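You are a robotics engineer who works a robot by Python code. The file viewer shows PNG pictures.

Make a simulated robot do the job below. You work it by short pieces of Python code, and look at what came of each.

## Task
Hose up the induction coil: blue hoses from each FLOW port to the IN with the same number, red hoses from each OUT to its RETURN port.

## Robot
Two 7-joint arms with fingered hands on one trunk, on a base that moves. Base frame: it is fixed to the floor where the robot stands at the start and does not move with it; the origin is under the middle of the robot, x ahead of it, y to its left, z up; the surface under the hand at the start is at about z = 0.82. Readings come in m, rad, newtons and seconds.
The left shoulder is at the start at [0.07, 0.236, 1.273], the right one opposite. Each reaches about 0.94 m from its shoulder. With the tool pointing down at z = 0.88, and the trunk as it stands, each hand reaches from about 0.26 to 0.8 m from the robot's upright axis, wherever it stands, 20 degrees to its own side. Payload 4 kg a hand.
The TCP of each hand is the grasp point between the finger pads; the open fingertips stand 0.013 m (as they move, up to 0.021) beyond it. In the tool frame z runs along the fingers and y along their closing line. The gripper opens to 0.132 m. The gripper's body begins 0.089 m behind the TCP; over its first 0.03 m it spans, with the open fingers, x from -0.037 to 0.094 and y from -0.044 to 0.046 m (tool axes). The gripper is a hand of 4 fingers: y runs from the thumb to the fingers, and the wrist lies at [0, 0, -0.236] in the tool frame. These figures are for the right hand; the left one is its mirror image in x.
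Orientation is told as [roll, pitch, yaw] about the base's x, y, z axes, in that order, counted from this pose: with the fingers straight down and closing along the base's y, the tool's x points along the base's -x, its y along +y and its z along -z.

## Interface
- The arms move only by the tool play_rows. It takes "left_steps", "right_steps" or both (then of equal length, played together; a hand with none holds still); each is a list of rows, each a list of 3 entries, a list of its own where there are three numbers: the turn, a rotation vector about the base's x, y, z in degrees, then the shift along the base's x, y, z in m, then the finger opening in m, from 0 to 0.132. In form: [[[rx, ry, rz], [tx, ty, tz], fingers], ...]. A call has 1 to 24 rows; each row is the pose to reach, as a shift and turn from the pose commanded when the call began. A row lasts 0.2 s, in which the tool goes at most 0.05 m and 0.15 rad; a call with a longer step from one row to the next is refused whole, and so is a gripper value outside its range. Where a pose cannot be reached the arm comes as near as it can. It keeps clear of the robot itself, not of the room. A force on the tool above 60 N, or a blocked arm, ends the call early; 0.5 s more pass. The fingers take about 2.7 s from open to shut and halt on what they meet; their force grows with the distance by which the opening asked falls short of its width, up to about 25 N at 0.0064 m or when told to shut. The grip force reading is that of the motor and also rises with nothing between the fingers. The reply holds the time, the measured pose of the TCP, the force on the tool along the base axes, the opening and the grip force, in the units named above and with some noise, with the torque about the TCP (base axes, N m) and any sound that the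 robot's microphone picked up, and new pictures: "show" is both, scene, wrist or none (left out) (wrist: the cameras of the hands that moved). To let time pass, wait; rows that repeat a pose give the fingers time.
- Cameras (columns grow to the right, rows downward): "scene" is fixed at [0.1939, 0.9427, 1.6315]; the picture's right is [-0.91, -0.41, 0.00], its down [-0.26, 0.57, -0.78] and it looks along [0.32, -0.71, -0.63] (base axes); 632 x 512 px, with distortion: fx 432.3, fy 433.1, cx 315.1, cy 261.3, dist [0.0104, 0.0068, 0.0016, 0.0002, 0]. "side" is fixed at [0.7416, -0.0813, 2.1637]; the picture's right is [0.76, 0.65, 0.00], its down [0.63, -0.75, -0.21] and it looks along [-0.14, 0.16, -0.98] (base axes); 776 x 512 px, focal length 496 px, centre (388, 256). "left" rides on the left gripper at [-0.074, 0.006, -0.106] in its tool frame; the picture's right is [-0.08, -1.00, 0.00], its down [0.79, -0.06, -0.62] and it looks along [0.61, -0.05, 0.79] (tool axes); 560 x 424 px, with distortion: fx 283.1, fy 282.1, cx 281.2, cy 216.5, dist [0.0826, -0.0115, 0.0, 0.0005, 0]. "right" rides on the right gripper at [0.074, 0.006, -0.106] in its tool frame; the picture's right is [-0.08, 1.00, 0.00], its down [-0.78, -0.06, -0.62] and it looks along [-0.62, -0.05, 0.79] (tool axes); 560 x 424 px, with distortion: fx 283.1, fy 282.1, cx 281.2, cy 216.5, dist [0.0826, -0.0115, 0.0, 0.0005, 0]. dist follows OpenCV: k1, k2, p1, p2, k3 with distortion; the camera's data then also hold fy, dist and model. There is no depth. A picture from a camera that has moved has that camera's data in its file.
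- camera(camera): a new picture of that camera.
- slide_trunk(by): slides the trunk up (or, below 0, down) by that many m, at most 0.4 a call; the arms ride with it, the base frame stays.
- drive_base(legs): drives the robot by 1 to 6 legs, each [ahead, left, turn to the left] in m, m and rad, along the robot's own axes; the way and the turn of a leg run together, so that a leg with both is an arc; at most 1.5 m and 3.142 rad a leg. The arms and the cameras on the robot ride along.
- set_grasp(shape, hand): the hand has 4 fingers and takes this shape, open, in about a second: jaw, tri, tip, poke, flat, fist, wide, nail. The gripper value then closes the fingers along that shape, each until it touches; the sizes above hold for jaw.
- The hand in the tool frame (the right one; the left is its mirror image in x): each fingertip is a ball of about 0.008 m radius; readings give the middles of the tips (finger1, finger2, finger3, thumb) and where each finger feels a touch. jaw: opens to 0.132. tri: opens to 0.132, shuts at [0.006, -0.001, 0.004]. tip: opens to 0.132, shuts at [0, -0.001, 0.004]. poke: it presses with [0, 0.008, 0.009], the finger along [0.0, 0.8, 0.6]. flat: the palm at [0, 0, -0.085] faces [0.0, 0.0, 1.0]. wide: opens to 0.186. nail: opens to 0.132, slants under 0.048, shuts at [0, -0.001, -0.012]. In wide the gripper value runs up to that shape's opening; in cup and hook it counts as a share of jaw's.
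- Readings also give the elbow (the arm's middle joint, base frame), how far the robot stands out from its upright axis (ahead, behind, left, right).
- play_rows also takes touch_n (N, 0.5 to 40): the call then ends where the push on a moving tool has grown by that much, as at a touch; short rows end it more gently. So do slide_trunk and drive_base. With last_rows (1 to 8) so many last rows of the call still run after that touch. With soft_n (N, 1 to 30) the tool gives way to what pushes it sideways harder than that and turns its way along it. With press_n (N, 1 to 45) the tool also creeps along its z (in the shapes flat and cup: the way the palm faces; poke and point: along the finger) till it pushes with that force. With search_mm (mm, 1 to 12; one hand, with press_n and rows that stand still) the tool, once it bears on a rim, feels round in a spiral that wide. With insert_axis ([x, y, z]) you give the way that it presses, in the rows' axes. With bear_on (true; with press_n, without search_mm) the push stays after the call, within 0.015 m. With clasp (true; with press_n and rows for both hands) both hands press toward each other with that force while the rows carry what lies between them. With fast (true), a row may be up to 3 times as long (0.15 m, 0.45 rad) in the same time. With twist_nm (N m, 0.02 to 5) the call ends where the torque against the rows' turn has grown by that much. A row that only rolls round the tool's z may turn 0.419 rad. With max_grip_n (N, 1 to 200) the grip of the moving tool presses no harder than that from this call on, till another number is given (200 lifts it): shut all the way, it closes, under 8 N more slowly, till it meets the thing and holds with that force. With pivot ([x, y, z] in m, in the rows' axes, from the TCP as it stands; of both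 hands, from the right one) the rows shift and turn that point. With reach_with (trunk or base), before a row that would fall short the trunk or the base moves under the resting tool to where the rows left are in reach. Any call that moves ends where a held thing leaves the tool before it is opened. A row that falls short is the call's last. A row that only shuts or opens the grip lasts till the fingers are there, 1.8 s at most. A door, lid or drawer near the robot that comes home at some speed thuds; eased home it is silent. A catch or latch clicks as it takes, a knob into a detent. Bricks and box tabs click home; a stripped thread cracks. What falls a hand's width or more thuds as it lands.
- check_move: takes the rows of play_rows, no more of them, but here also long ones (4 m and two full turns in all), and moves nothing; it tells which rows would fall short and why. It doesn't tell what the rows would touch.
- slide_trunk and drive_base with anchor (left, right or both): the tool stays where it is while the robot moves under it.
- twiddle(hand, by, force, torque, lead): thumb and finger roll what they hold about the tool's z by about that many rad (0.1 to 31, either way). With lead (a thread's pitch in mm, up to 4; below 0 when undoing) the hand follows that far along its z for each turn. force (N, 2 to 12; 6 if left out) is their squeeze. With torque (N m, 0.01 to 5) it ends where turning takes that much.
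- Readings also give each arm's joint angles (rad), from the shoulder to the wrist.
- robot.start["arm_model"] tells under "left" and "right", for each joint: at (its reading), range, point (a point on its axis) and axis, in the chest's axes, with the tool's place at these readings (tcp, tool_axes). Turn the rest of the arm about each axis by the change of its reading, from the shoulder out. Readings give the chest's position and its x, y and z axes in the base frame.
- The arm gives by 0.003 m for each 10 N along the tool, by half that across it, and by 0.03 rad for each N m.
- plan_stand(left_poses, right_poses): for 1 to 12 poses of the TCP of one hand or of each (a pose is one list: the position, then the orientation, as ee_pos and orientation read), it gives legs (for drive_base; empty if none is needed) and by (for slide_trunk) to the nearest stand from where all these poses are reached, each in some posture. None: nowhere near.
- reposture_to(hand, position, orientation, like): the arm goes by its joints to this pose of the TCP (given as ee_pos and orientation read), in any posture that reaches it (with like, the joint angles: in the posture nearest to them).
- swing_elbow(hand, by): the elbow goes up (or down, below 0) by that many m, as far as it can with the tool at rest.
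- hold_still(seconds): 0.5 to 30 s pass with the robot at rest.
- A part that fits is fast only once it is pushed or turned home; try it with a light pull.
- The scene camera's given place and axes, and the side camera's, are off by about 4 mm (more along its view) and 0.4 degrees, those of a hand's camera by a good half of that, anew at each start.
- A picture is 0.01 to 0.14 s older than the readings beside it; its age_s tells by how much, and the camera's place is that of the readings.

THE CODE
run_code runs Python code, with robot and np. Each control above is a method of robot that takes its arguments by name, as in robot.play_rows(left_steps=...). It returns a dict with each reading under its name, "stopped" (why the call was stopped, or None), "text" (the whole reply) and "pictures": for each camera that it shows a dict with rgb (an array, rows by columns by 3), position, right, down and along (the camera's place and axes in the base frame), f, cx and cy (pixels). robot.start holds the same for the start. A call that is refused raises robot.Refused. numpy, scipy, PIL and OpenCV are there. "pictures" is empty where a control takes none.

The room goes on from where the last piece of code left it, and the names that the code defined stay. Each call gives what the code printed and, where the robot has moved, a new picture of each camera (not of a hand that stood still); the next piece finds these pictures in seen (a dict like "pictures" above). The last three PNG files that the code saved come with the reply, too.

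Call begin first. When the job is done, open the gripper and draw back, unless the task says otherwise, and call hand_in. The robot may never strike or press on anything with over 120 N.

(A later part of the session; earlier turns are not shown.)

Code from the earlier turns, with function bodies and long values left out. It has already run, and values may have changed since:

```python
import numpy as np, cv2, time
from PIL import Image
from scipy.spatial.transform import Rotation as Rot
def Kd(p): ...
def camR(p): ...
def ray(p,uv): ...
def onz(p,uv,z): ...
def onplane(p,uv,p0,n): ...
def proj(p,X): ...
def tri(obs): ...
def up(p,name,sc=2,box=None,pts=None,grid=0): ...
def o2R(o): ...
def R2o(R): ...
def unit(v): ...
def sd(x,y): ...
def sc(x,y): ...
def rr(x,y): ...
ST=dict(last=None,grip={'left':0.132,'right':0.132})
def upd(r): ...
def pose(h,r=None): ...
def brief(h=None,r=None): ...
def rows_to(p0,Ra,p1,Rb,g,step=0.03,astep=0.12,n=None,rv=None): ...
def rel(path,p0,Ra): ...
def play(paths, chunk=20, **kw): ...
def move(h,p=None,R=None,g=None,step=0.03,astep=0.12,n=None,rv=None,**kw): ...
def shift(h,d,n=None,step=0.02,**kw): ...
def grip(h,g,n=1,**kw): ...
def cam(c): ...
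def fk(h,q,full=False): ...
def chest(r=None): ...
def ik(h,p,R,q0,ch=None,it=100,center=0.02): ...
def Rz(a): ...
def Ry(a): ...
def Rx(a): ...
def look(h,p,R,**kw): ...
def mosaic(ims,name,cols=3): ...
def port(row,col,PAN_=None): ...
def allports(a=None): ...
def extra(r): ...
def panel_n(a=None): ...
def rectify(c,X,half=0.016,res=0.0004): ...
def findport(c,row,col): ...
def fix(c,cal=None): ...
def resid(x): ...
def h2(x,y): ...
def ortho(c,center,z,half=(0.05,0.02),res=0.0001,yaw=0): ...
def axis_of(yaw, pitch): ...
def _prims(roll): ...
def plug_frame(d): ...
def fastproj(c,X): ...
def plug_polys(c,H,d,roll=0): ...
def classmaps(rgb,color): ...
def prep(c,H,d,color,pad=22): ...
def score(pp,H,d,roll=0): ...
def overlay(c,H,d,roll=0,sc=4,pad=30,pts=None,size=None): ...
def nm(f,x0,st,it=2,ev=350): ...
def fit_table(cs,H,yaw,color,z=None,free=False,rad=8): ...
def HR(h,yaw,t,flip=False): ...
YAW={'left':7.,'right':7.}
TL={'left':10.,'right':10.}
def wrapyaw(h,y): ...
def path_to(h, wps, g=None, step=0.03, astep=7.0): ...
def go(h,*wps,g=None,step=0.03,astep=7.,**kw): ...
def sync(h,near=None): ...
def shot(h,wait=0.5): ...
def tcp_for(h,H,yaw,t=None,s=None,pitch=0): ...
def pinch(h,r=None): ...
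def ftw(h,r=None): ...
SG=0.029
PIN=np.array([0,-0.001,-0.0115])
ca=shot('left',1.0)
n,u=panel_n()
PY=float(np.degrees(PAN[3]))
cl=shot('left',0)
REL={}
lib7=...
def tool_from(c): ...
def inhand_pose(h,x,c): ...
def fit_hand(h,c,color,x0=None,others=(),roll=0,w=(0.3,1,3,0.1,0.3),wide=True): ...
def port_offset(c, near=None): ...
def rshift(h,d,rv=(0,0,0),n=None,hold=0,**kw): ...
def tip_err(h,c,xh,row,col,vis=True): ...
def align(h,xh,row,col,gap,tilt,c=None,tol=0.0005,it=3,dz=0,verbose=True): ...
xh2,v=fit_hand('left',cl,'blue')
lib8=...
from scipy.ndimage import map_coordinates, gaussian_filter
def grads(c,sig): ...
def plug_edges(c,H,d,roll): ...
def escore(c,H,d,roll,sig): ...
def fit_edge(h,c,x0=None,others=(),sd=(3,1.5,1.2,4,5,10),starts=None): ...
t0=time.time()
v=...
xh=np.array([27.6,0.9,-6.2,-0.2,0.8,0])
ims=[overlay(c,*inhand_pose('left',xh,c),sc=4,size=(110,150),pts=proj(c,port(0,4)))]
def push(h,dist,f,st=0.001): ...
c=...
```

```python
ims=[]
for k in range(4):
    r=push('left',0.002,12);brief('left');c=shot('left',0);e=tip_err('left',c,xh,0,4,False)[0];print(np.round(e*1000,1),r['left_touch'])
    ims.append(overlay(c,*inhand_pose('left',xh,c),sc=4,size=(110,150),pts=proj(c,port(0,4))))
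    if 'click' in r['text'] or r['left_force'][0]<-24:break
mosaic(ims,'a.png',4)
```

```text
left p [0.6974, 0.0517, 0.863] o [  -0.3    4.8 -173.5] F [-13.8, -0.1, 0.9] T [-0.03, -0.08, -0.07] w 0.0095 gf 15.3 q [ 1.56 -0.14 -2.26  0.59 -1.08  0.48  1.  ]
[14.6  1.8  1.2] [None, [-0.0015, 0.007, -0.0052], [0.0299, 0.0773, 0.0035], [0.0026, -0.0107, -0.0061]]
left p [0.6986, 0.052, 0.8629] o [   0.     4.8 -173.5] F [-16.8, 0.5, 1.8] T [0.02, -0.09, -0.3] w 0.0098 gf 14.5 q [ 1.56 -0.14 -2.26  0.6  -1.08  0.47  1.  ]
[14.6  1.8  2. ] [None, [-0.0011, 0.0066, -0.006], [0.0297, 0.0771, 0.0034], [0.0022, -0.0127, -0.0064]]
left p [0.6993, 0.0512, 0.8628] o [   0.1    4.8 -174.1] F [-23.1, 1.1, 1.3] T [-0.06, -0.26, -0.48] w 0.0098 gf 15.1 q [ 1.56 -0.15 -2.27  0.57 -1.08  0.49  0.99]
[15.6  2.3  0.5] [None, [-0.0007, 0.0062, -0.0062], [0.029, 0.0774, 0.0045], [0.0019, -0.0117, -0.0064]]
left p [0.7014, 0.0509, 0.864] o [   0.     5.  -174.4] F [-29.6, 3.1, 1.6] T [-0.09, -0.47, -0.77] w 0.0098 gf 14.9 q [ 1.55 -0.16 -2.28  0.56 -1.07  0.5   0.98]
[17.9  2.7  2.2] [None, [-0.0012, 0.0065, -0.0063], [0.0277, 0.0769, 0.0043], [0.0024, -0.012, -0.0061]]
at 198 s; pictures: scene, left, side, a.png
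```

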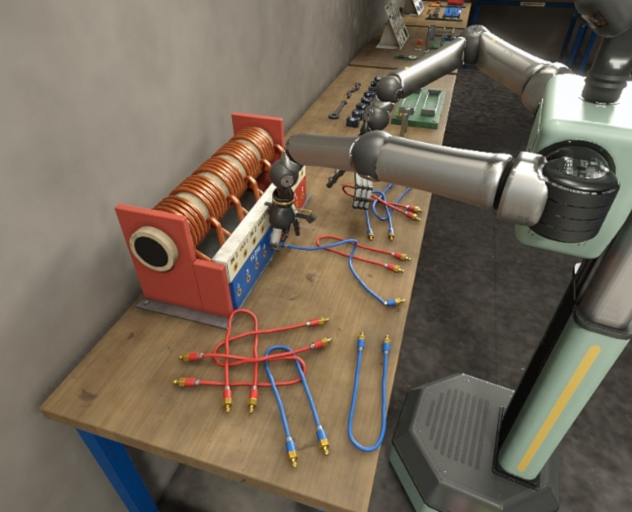

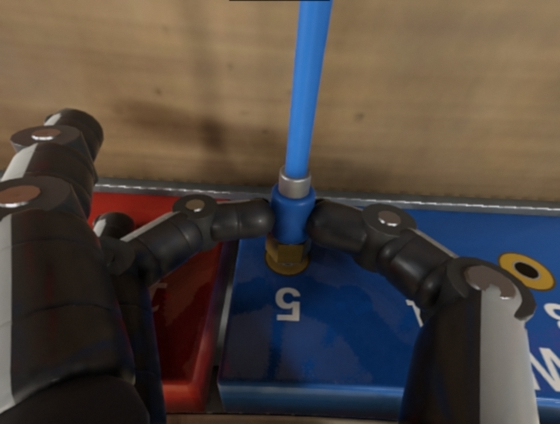

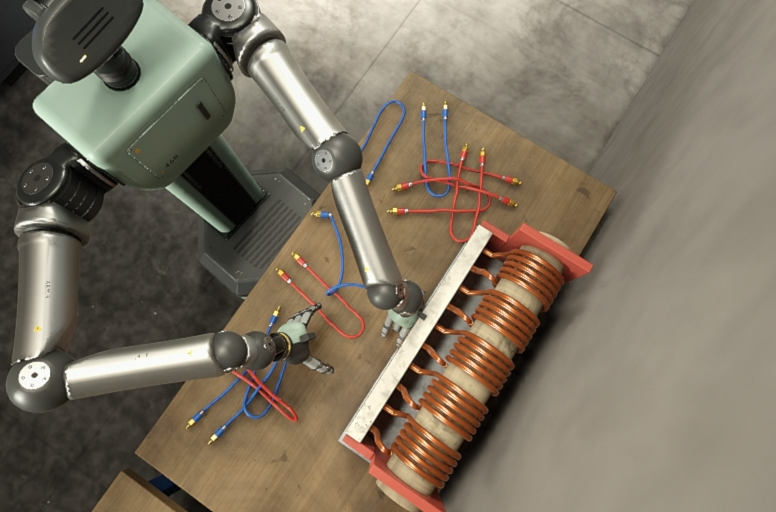

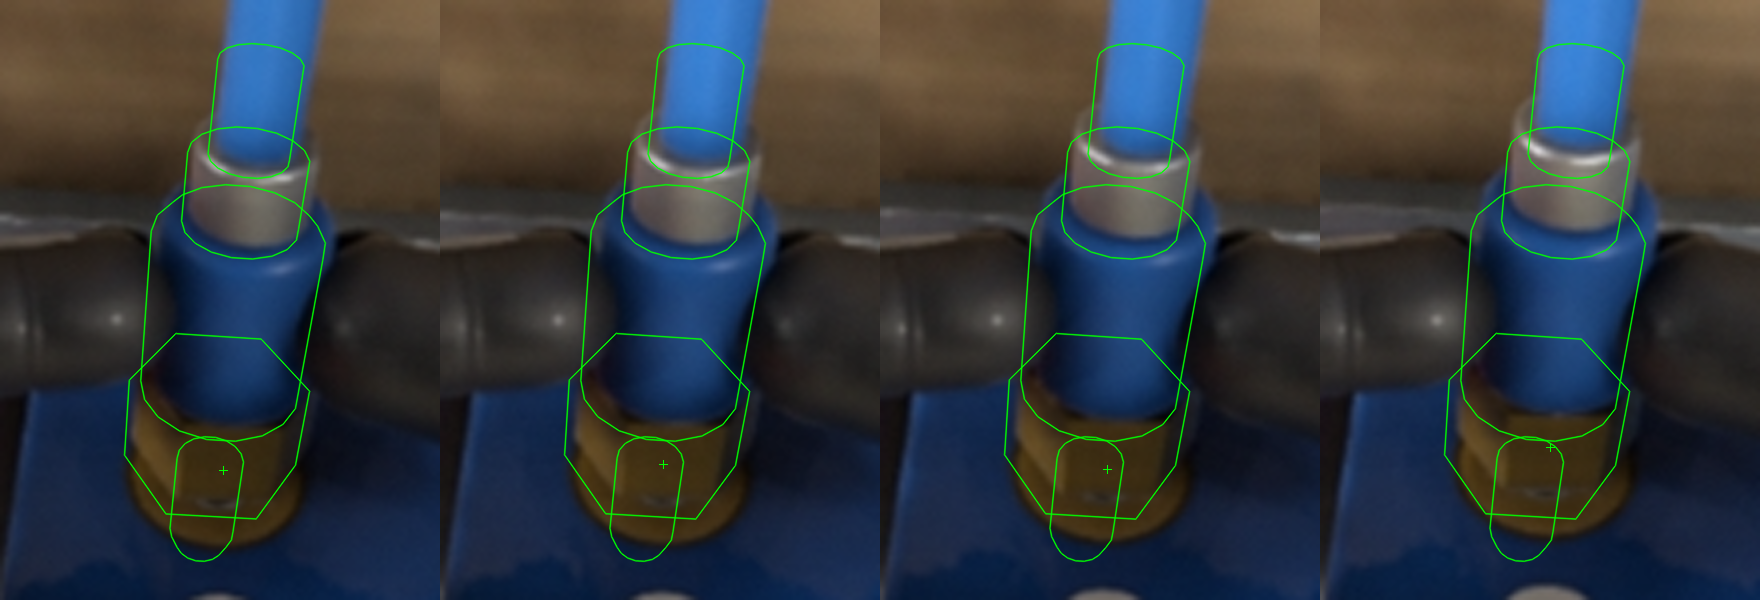

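```python
for k in range(5):
    r=rshift('left',-n*0.002,n=2,hold=1);print(r['left_ee_pos'],r['left_force'],r['left_torque'])
    if r['left_force'][0]>-3:break
ca=shot('left',0)
r=grip('left',0.027,2);brief('left')
cb=shot('left',0)
r=rshift('left',-n*0.015+[0,0,0.03],n=4);extra(r)
r=rshift('left',-n*0.02+[0,0.06,0.06]);extra(r)
cc=shot('left',0.5)
go('right',([0.66,-0.08,0.93],75,30))
cr=shot('right')
lib9=r'''
def fit_port(cs,row,col,g0=0.003):
    # plug standing in a port: gap(mm), yaw, pitch, roll ; each picture may shift a little
    n,u=panel_n();X=port(row,col);out=[]
    for c in cs:
        off,k=port_offset(c,X)
        def un(x):
            d=axis_of(PY+x[1],x[2]);return X+off+(u*x[4]+np.array([0,0,x[5]]))/1000-d*x[0]/1000,d
        f=lambda x,sig:-escore(c,*un(x),x[3],sig)+0.7*((x[1]/4)**2+(x[2]/4)**2+(x[3]/30)**2+(x[4]/.4)**2+(x[5]/.4)**2)
        cand=sorted([(f([g,0,b,ro,0,0],1.3),g,b,ro) for g in np.arange(-1,14,1.5) for b in (0,4) for ro in (-20,0,20)])
        _,g,b,ro=cand[0]
        x,v=nm(lambda x:f(x,0.9),[g,0,b,ro,0,0],[1,2,2,6,.4,.4],it=2,ev=200)
        out.append((x,un(x),k))
    return out
'''
open('lib9.py','w').write(lib9); exec(lib9)
o=fit_port([cc,cr],0,4);print([(np.round(a[0],1),a[2]) for a in o])
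mosaic([up(k,None,4,(230,150,340,300)) for k in (ca,cb)]+[overlay(k,*a[1],roll=a[0][3],sc=5,size=(110,110)) for k,a in zip((cc,cr),o)],'a.png',4)
```

```text
[0.7016, 0.0508, 0.8639] [-26.6, 3.2, 2.7] [-0.05, -0.43, -0.76]
[0.7015, 0.0509, 0.864] [-18.0, 2.6, 0.6] [-0.02, -0.27, -0.69]
[0.7014, 0.051, 0.8641] [-11.9, -0.5, 0.5] [0.06, -0.19, -0.69]
[0.7011, 0.051, 0.8643] [-6.5, 0.9, -0.5] [0.08, -0.07, -0.62]
[0.6987, 0.0534, 0.8634] [2.8, -1.0, -0.2] [0.06, 0.08, -0.41]
left p [0.6983, 0.0538, 0.8636] o [   0.     5.4 -173.2] F [0.1, -0.5, 0.7] T [0.02, -0.02, -0.01] w 0.0274 gf 0.0 q [ 1.58 -0.1  -2.21  0.66 -1.09  0.42  1.02]
[(array([ 6.7, -2.1, -0.8, -0.7,  0.1, -0. ]), 8), (array([ 8.1,  5.4, -0.9,  0.4,  0. , -0.2]), 5)]
at 211 s; pictures: scene, right, left, side
```

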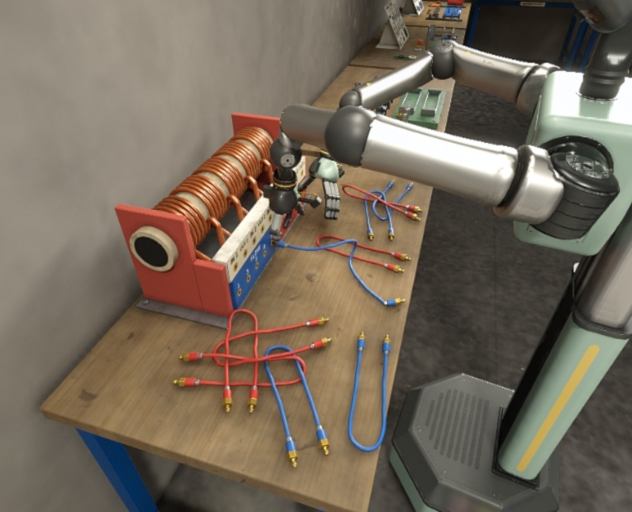

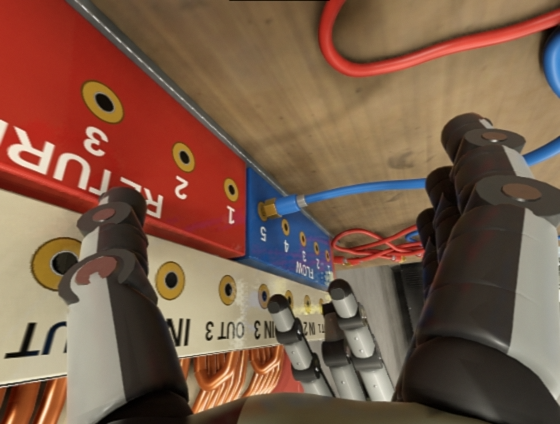

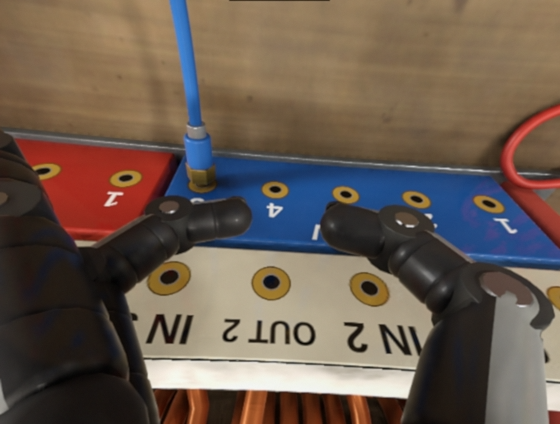

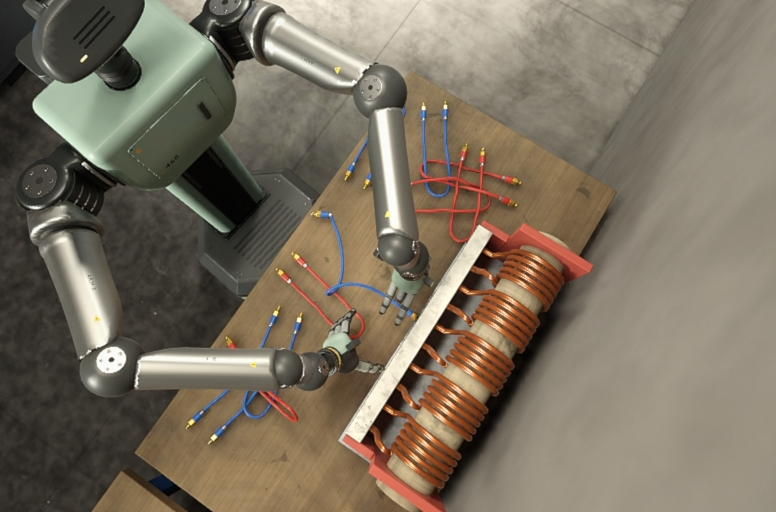

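View /workdir/runs/start0/a.png

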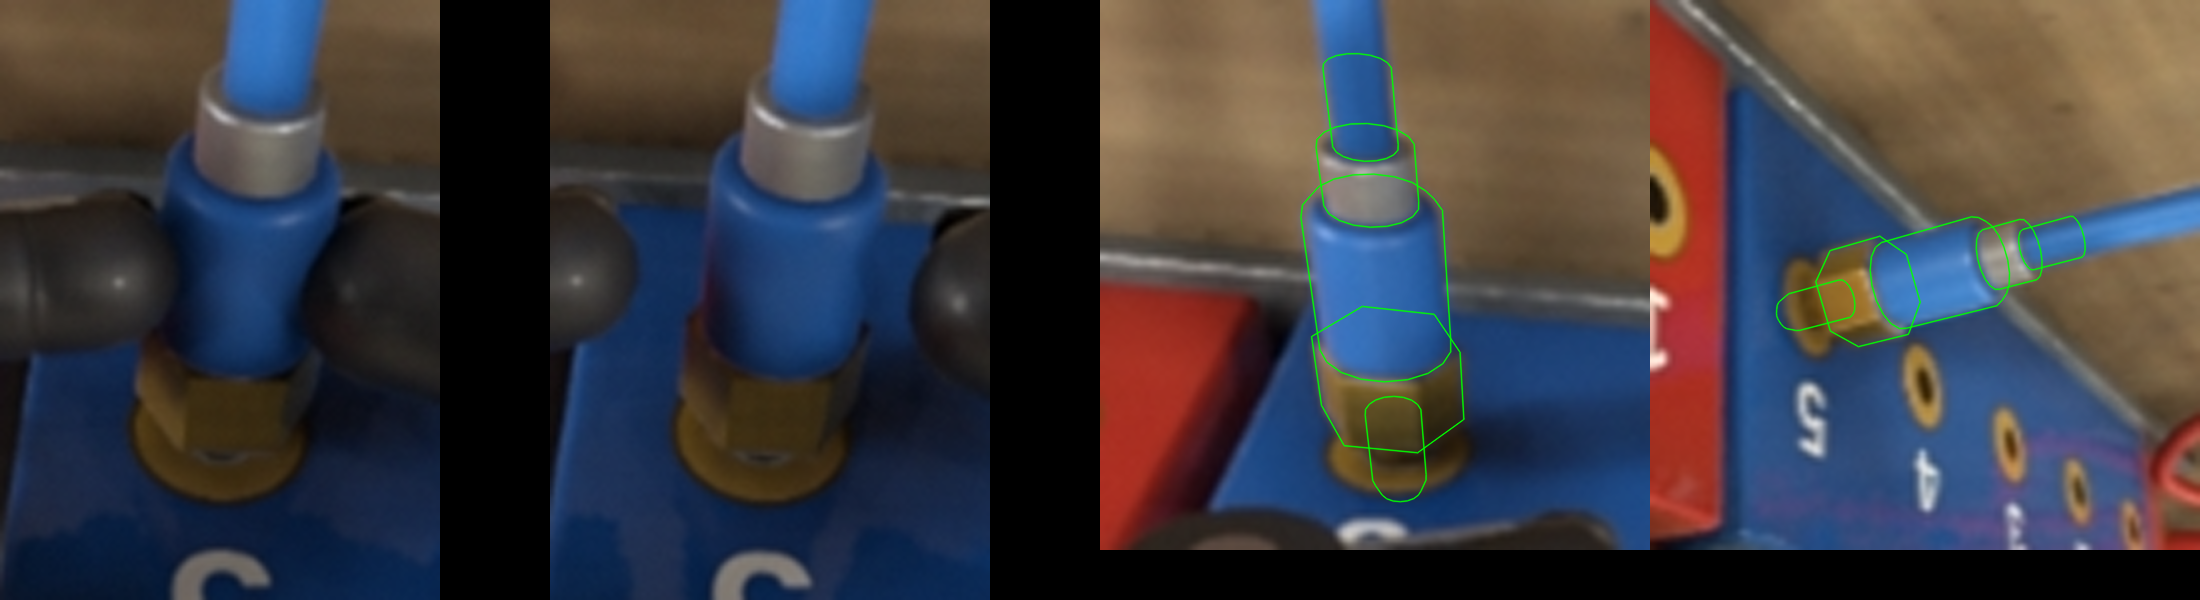

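```python
def mosaic(ims,name,cols=3):
    ims=list(ims);h=max(i.shape[0] for i in ims);w=max(i.shape[1] for i in ims)
    rows=(len(ims)+cols-1)//cols;M=np.zeros((rows*h,min(cols,len(ims))*w,3),np.uint8)
    for k,i in enumerate(ims):M[k//cols*h:k//cols*h+i.shape[0],k%cols*w:k%cols*w+i.shape[1]]=i
    if max(M.shape)>1900: f=1900/max(M.shape);M=cv2.resize(M,None,fx=f,fy=f,interpolation=cv2.INTER_AREA)
    Image.fromarray(M).save(name)
go('right',([0.60,-0.13,0.95],65,30))
sync('left')
def pin_err(h,c,target):
    p,R=tool_from(c);return np.array(target)-(p+R@PIN)
X=port(0,4);tg=X-n*(0.0067+0.052)+[0,0,0.003]
go('left',(tg+[0,0,0.04]-HR('left',PY,12)@PIN,PY,12),g=0.026)
c=shot('left');off,k=port_offset(c,X);print(off,k)
r=rshift('left',pin_err('left',c,tg+off),touch_n=4);extra(r)
c=shot('left');print(pin_err('left',c,tg+off))
r=grip('left',0.005,2,max_grip_n=22);brief('left');print(r.get('left_touch'),r['left_fingertips'])
ims=[up(c,None,3,(210,130,370,330))]
for k in range(8):
    r=push('left',0.004,15);c=shot('left',0);print(np.round(pin_err('left',c,X+off)@n*1000,1),r['left_force'],r['left_torque'],r['left_grip_width'],r['left_grip_force'],r.get('left_touch'));extra(r)
    ims.append(up(c,None,3,(210,130,370,330)))
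    if 'click' in r['text'] or r['left_force'][0]<-30:break
mosaic(ims[:1]+ims[-3:],'a.png',4)
```

```text
[-0.0001  0.0012  0.0001] 4
[-0.0019  0.0006  0.0012]
left p [0.6716, 0.0503, 0.8643] o [  -0.1   11.6 -173.1] F [-0.3, -0.5, 1.6] T [0.01, 0.01, 0.02] w 0.0032 gf 2.1 q [ 1.6   0.07 -2.06  1.07 -1.06  0.07  1.18]
None [[-0.0227, 0.0921, -0.0044], [-0.0001, 0.0072, -0.0124], [0.0227, 0.0915, -0.0032], [0.0003, -0.0124, -0.0131]]
54.4 [-2.6, -0.6, 1.1] [0.03, 0.0, 0.01] 0.0023 0.8 [None, None, None, [0.006, -0.006, -0.0043]]
53.9 [-9.0, 0.8, 0.9] [-0.04, -0.06, 0.08] 0.0026 0.5 [None, None, None, [0.0062, -0.0066, -0.0035]]
53.3 [-16.7, -1.3, 0.9] [0.05, -0.08, 0.08] 0.0028 0.4 [None, None, None, [0.0064, -0.0064, -0.0039]]
51.4 [-22.1, -0.8, 1.8] [-0.02, -0.1, 0.13] 0.0034 0.7 [None, None, None, [0.0048, -0.0066, -0.0039]]
48.3 [-24.3, -0.2, 2.6] [0.02, -0.1, 0.18] 0.0037 0.7 [None, None, None, [0.0056, -0.0056, -0.0043]]
  > heard: snap
47.2 [-33.4, -0.7, 4.0] [-0.02, -0.2, 0.22] 0.004 0.4 [None, None, None, [0.005, -0.0071, -0.0052]]
at 226 s; pictures: scene, right, left, side, a.png
```

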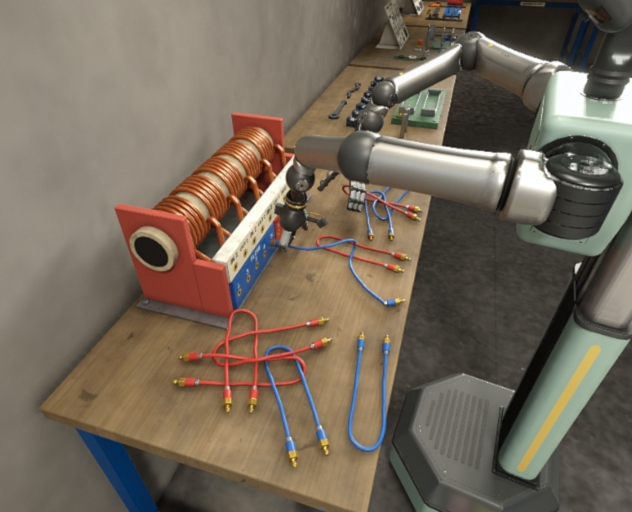

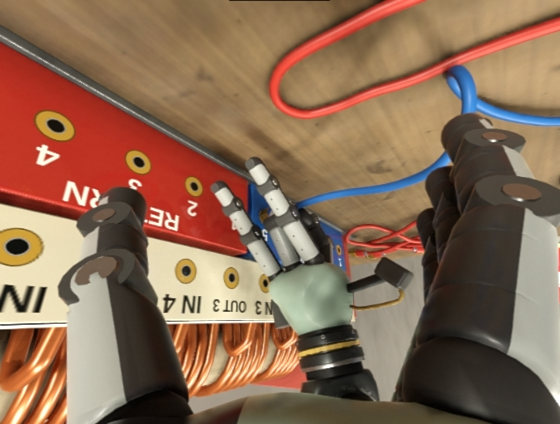

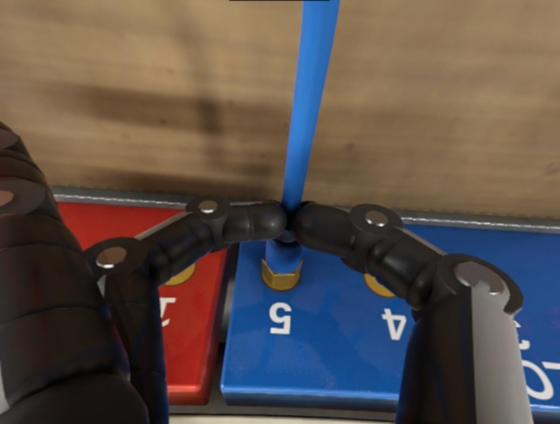

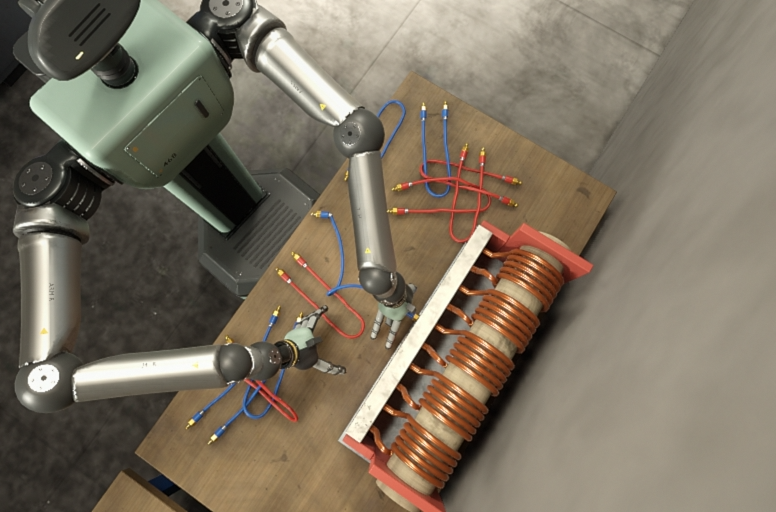

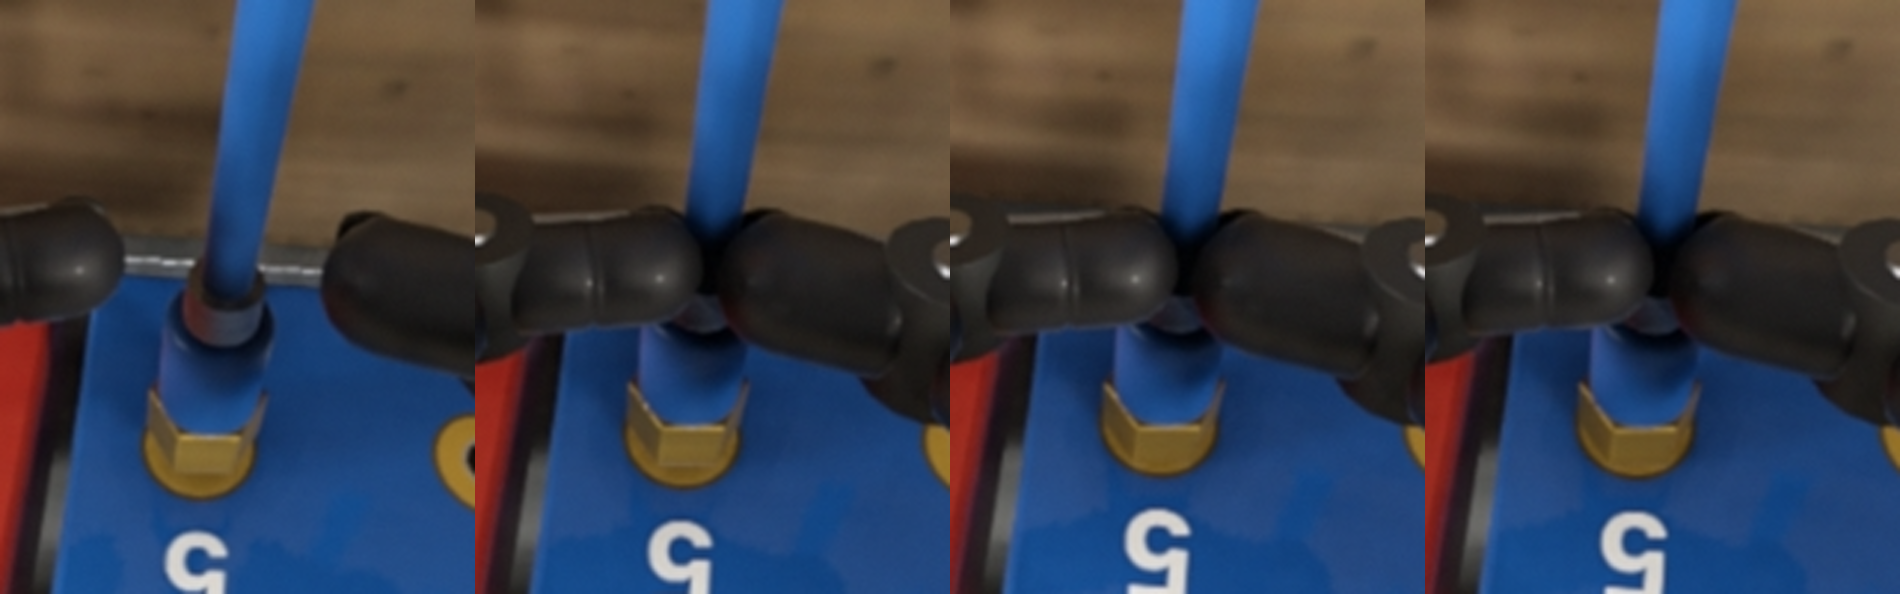

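```python
r=rshift('left',-n*0.018,n=6,hold=1);print(r['left_force']);extra(r)
r=grip('left',0.028,2)
c=shot('left');o=fit_port([c],0,4);print(np.round(o[0][0],1))
ims=[overlay(c,*o[0][1],roll=o[0][0][3],sc=4,size=(110,130))]
r=rshift('left',pin_err('left',c,X+off-n*0.031+[0,0,0.003]),touch_n=4);extra(r)
r=grip('left',0.0,1,max_grip_n=15);brief('left')
for k in range(3):
    r=rshift('left',-n*0.0015,n=2,hold=1);print(r['left_force'],r['left_ee_pos']);extra(r)
r=rshift('left',n*0.004,n=2)
r=grip('left',0.028,2)
r=rshift('left',-n*0.025+[0,0,0.02]);c=shot('left');o=fit_port([c],0,4);print(np.round(o[0][0],1))
ims.append(overlay(c,*o[0][1],roll=o[0][0][3],sc=4,size=(110,130)))
cr=shot('right',0);o=fit_port([cr],0,4);print(np.round(o[0][0],1));ims.append(overlay(cr,*o[0][1],roll=o[0][0][3],sc=5,size=(110,100)))
mosaic(ims,'a.png')
sync('left');go('left',([0.58,0.2,1.05],PY,10))
```

```text
[2.1, -0.4, 0.7]
[-1.7 -0.5  3.8 -0.1  0.2  0.2]
left p [0.6969, 0.054, 0.8654] o [   0.    11.6 -173.1] F [0.9, -1.7, 1.0] T [0.06, -0.02, -0.05] w 0.0132 gf 9.1 q [ 1.57  0.01 -2.1   0.89 -1.05  0.14  1.09]
[3.0, 0.3, -0.4] [0.6968, 0.0539, 0.8657]
[5.9, -1.2, 2.1] [0.6967, 0.0539, 0.8656]
[6.9, -0.8, -0.3] [0.6962, 0.0535, 0.8654]
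[ 0.1 -0.4  1.1 -0.5 -0.1  0.2]
[-3.7  3.3 11.1 -5.3  0.1 -0.4]
at 241 s; pictures: scene, left, side, a.png
```

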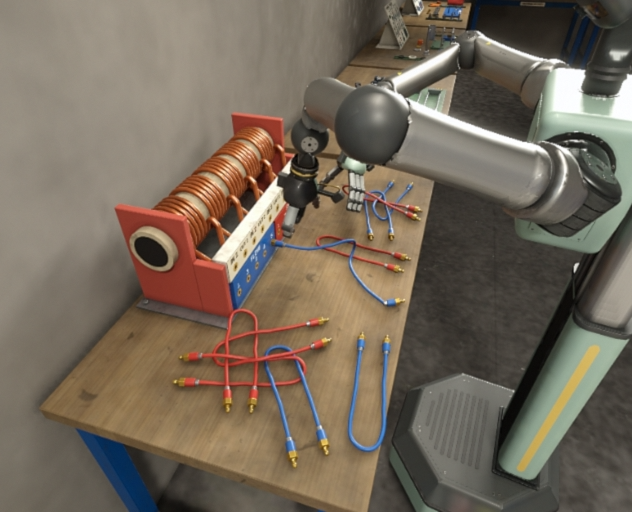

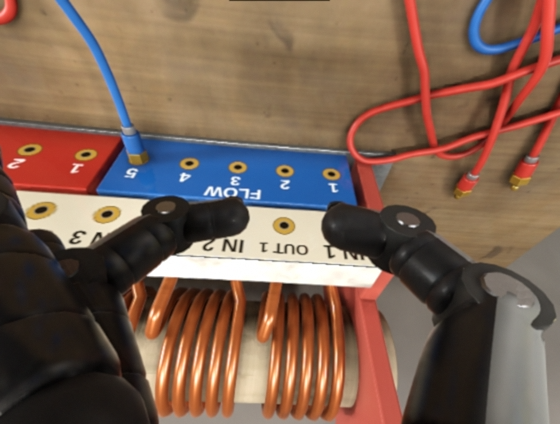

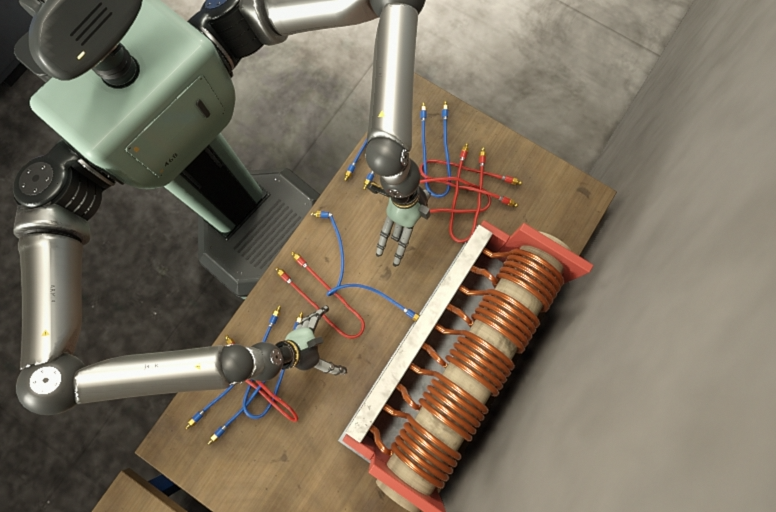

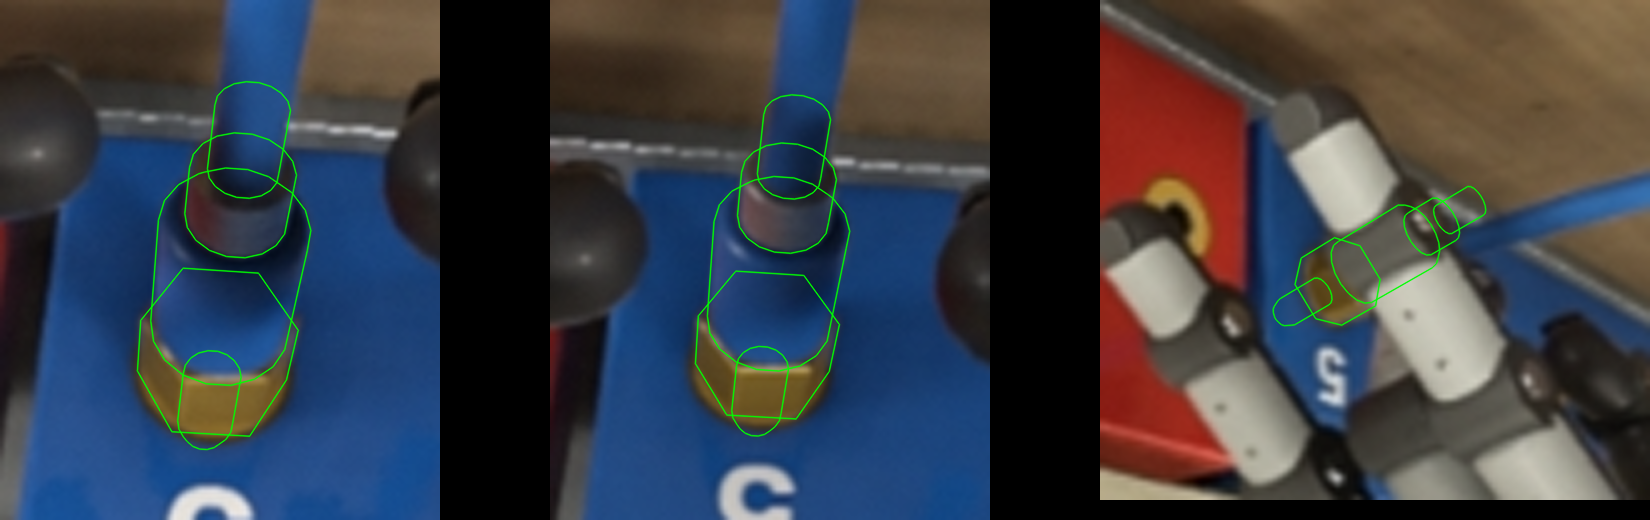

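```python
lib10=r'''
SOFF=np.zeros(3)
def topmap(c=None,name='a.png',box=(0.24,0.86,-0.62,0.68),res=0.001,z=0.828,marks=()):
    c=c or cam('side')
    gx=np.arange(box[1],box[0],-res);gy=np.arange(box[3],box[2],-res);Y,X=np.meshgrid(gy,gx)
    P_=np.c_[X.ravel(),Y.ravel(),np.full(X.size,z)]+(SOFF if c['name']=='side' else 0)
    uv=fastproj(c,P_).astype(np.float32).reshape(*X.shape,2);uv[(((P_-c['position'])@c['along'])<0.02).reshape(X.shape)]=-9
    im=cv2.remap(c['rgb'],uv[...,0],uv[...,1],cv2.INTER_CUBIC);o=im.copy()
    for x in np.arange(np.ceil(box[0]*10)/10,box[1],.1):
        k=int(round((box[1]-x)/res));cv2.line(o,(0,k),(9999,k),(255,255,255),1);cv2.putText(im,'%.1f'%x,(2,k-3),0,.45,(255,255,0),1);cv2.putText(o,'%.1f'%x,(2,k-3),0,.45,(255,255,0),1)
    for y in np.arange(np.ceil(box[2]*10)/10,box[3],.1):
        k=int(round((box[3]-y)/res));cv2.line(o,(k,0),(k,9999),(255,255,255),1);cv2.putText(im,'%.1f'%y,(k+2,14),0,.45,(255,255,0),1);cv2.putText(o,'%.1f'%y,(k+2,14),0,.45,(255,255,0),1)
    im=cv2.addWeighted(im,.75,o,.25,0)
    for m in marks: cv2.drawMarker(im,(int((box[3]-m[1])/res),int((box[1]-m[0])/res)),(0,255,0),cv2.MARKER_CROSS,9,1)
    if name: Image.fromarray(im).save(name)
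    return im
def go2(L,Rr,step=0.03,astep=7.):
    r=play({'left':path_to('left',L,None,step,astep),'right':path_to('right',Rr,None,step,astep)});extra(r)
    for h,w in (('left',L),('right',Rr)):
        if r['stopped']: sync(h,w[-1][1])
        else: YAW[h],TL[h]=w[-1][1],w[-1][2]
    return r
def reach(h,wps,verbose=True):
    q=np.array(ST['last'][h+'_joint angles']);worst=0;mm=9
    for p,R,g in path_to(h,wps,None,0.08,20):
        q,e,m=ik(h,p,R,q,it=25);worst=max(worst,e)
    if verbose: print(h,np.round(wps[-1][0],3),wps[-1][1],'err',round(worst,4),'margin',round(m,2),np.round(q,2))
    return worst,m
PARK={'left':([0.22,0.55,1.12],-60,10),'right':([0.22,-0.55,1.12],60,10)}
'''
open('lib10.py','w').write(lib10); exec(lib10)
for h in PARK: reach(h,[PARK[h]])
go2([([0.45,0.4,1.12],-20,10),PARK['left']],[([0.5,-0.2,1.08],60,10),PARK['right']]);brief()
cs=cam('side')
SOFF=onz(cs,sd(485,517),0.83)-np.array([0.347,-0.0205,0.83]);print(SOFF)
topmap(cs,marks=[(0.347,-0.0205),(0.4309,0.0268),port(0,4)])
for h,p,y in [('right',[0.49,0.26,0.82],235),('right',[0.46,0.32,0.82],225),('right',[0.33,0.11,0.82],150),('left',[0.40,-0.20,0.82],60),('left',[0.46,-0.19,0.82],70),('left',[0.5,-0.48,0.82],-90),('left',[0.36,-0.2,0.82],-150)]:
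    reach(h,[([0.45,0,1.05],y/2,3),(p,y,3)])
```

```text
left [0.22 0.55 1.12] -60 err 0.1172 margin 0.16 [ 0.75  2.41 -0.89  2.14 -1.16  0.65 -0.97]
right [ 0.22 -0.55  1.12] 60 err 0.0087 margin 0.16 [ 0.76  2.4  -0.88  2.15 -1.18  0.65 -0.97]
left p [0.435, 0.4072, 1.1203] o [  0.    9.6 157.6] F [-1.2, -0.3, 0.7] T [0.02, 0.0, 0.0] w 0.0287 gf 0.1 q [ 2.82  1.27 -2.54  2.1  -1.47  0.33  0.32]
right p [0.3935, -0.3337, 1.0953] o [  0.1 -10.1  60.2] F [0.2, 0.1, 0.4] T [-0.01, 0.03, -0.03] w 0.1317 gf 0.0 q [ 2.54  1.32 -2.23  2.3  -1.47  0.38 -0.1 ]
[-0.0043 -0.0024  0.    ]
right [0.49 0.26 0.82] 235 err 0.256 margin 0.0 [ 1.51 -0.4  -2.55  0.65 -0.9   0.7  -2.43]
right [0.46 0.32 0.82] 225 err 0.3306 margin 0.0 [ 1.5  -0.4  -2.57  0.63 -0.88  0.72 -2.15]
right [0.33 0.11 0.82] 150 err 0.0 margin 0.22 [ 1.51 -0.18 -2.02  1.68 -1.1  -0.07 -0.77]
left [ 0.4  -0.2   0.82] 60 err 0.0309 margin 0.0 [ 1.3  -0.4  -1.81  1.01 -1.38 -0.17  2.53]
left [ 0.46 -0.19  0.82] 70 err 0.052 margin 0.0 [ 1.31 -0.4  -1.8   0.76 -1.37 -0.12  2.47]
left [ 0.5  -0.48  0.82] -90 err 0.4713 margin 0.0 [ 1.39 -0.4  -2.57  0.33 -0.06  0.9   0.95]
left [ 0.36 -0.2   0.82] -150 err 0.0059 margin 0.0 [ 1.47 -0.4  -2.    1.27 -1.14  0.06 -0.91]
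at 245 s; pictures: scene, right, left, side, a.png
```

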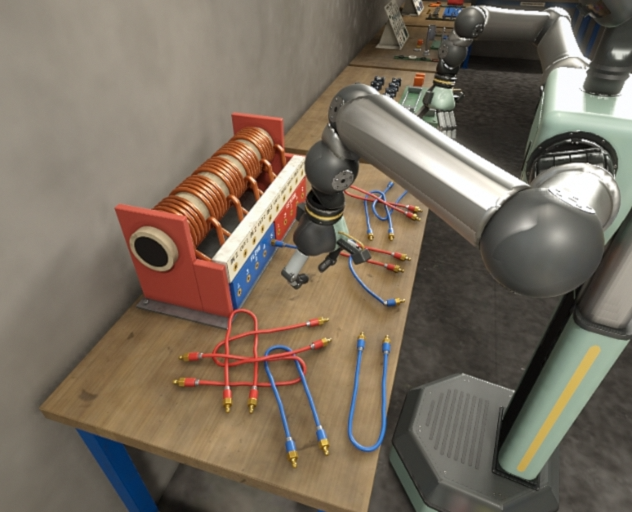

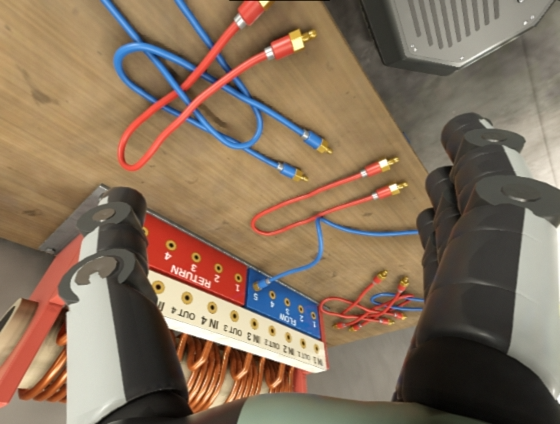

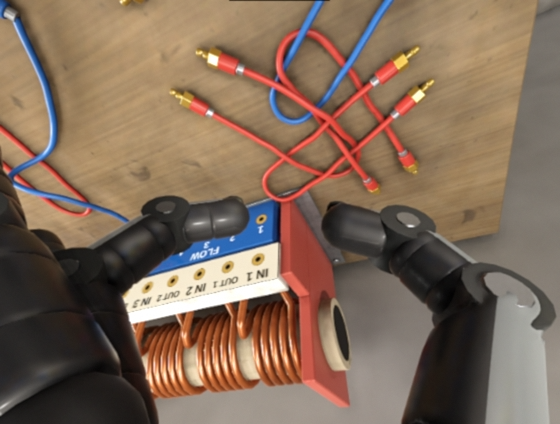

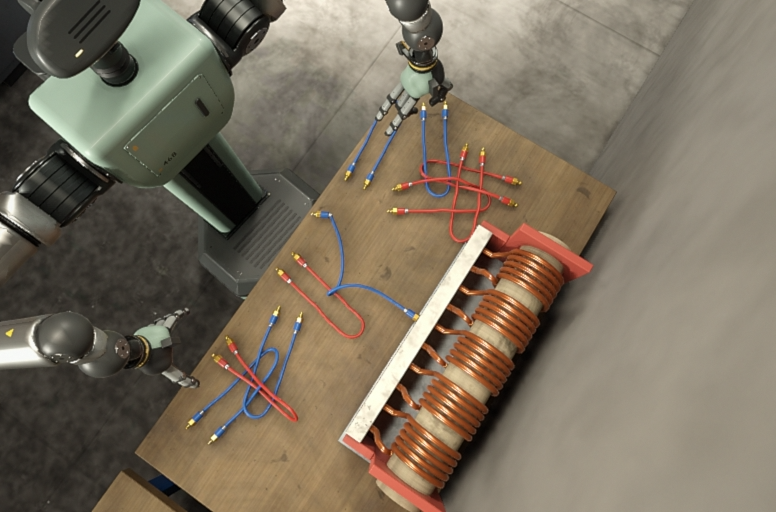

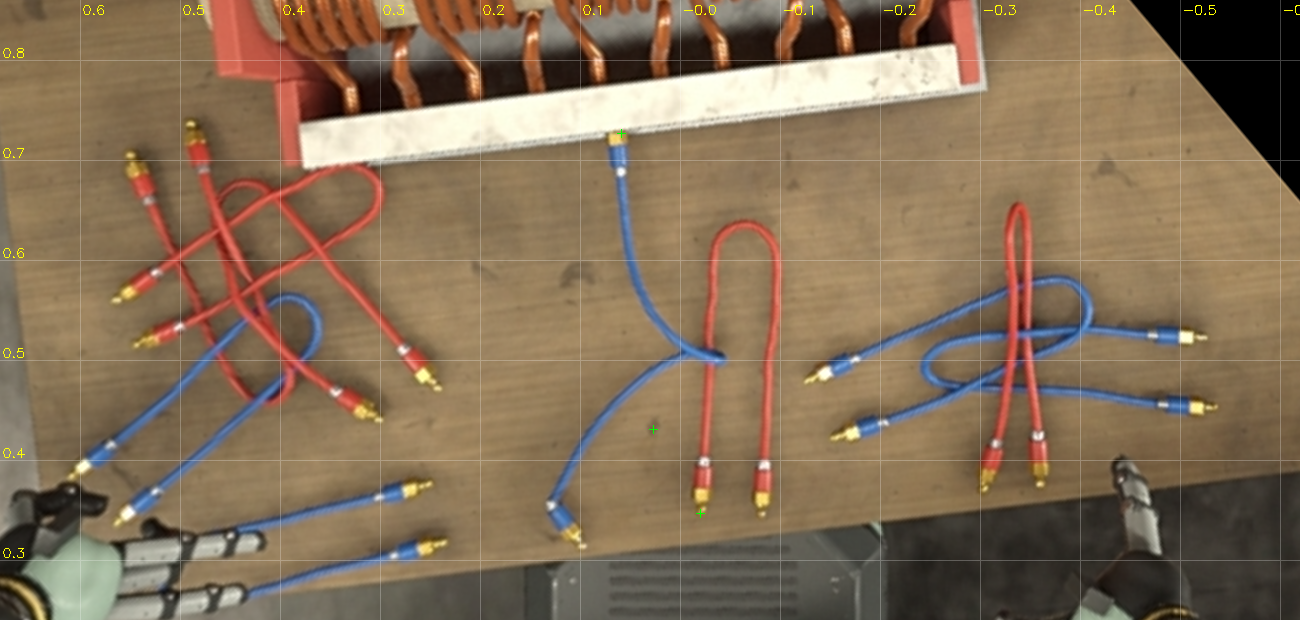

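```python
sync('left',-20);sync('right',60);print(YAW,TL)
p0,Ra=pose('left')
r=robot.check_move(left_steps=rel(path_to('left',[PARK['left']],None,0.1,20),p0,Ra));print(r['text'][:1500]);print(r.keys())
```

```text
{'left': np.float64(-22.436606339023612), 'right': np.float64(60.21786426824951)} {'left': np.float64(9.56839517868475), 'right': np.float64(10.084057194302485)}
left hand would fall short: row 1, 2, 3 (row 1: joint 3, 5 at its end (1 is at the shoulder); short by 0.085 m and 0.209 rad; another posture of the arm reaches the last pose; with reach_with the robot looks for a place from which the rows are in reach)
left fingertips at the last pose, as now bent (base frame): [[0.121, 0.522, 1.126], [0.202, 0.542, 1.129], [0.144, 0.483, 1.133], [0.241, 0.565, 1.131]]
dict_keys(['stopped', 'text', 'left hand would fall short', 'left fingertips at the last pose, as now bent (base frame)', 'pictures'])
at 245 s; pictures: scene, side
```

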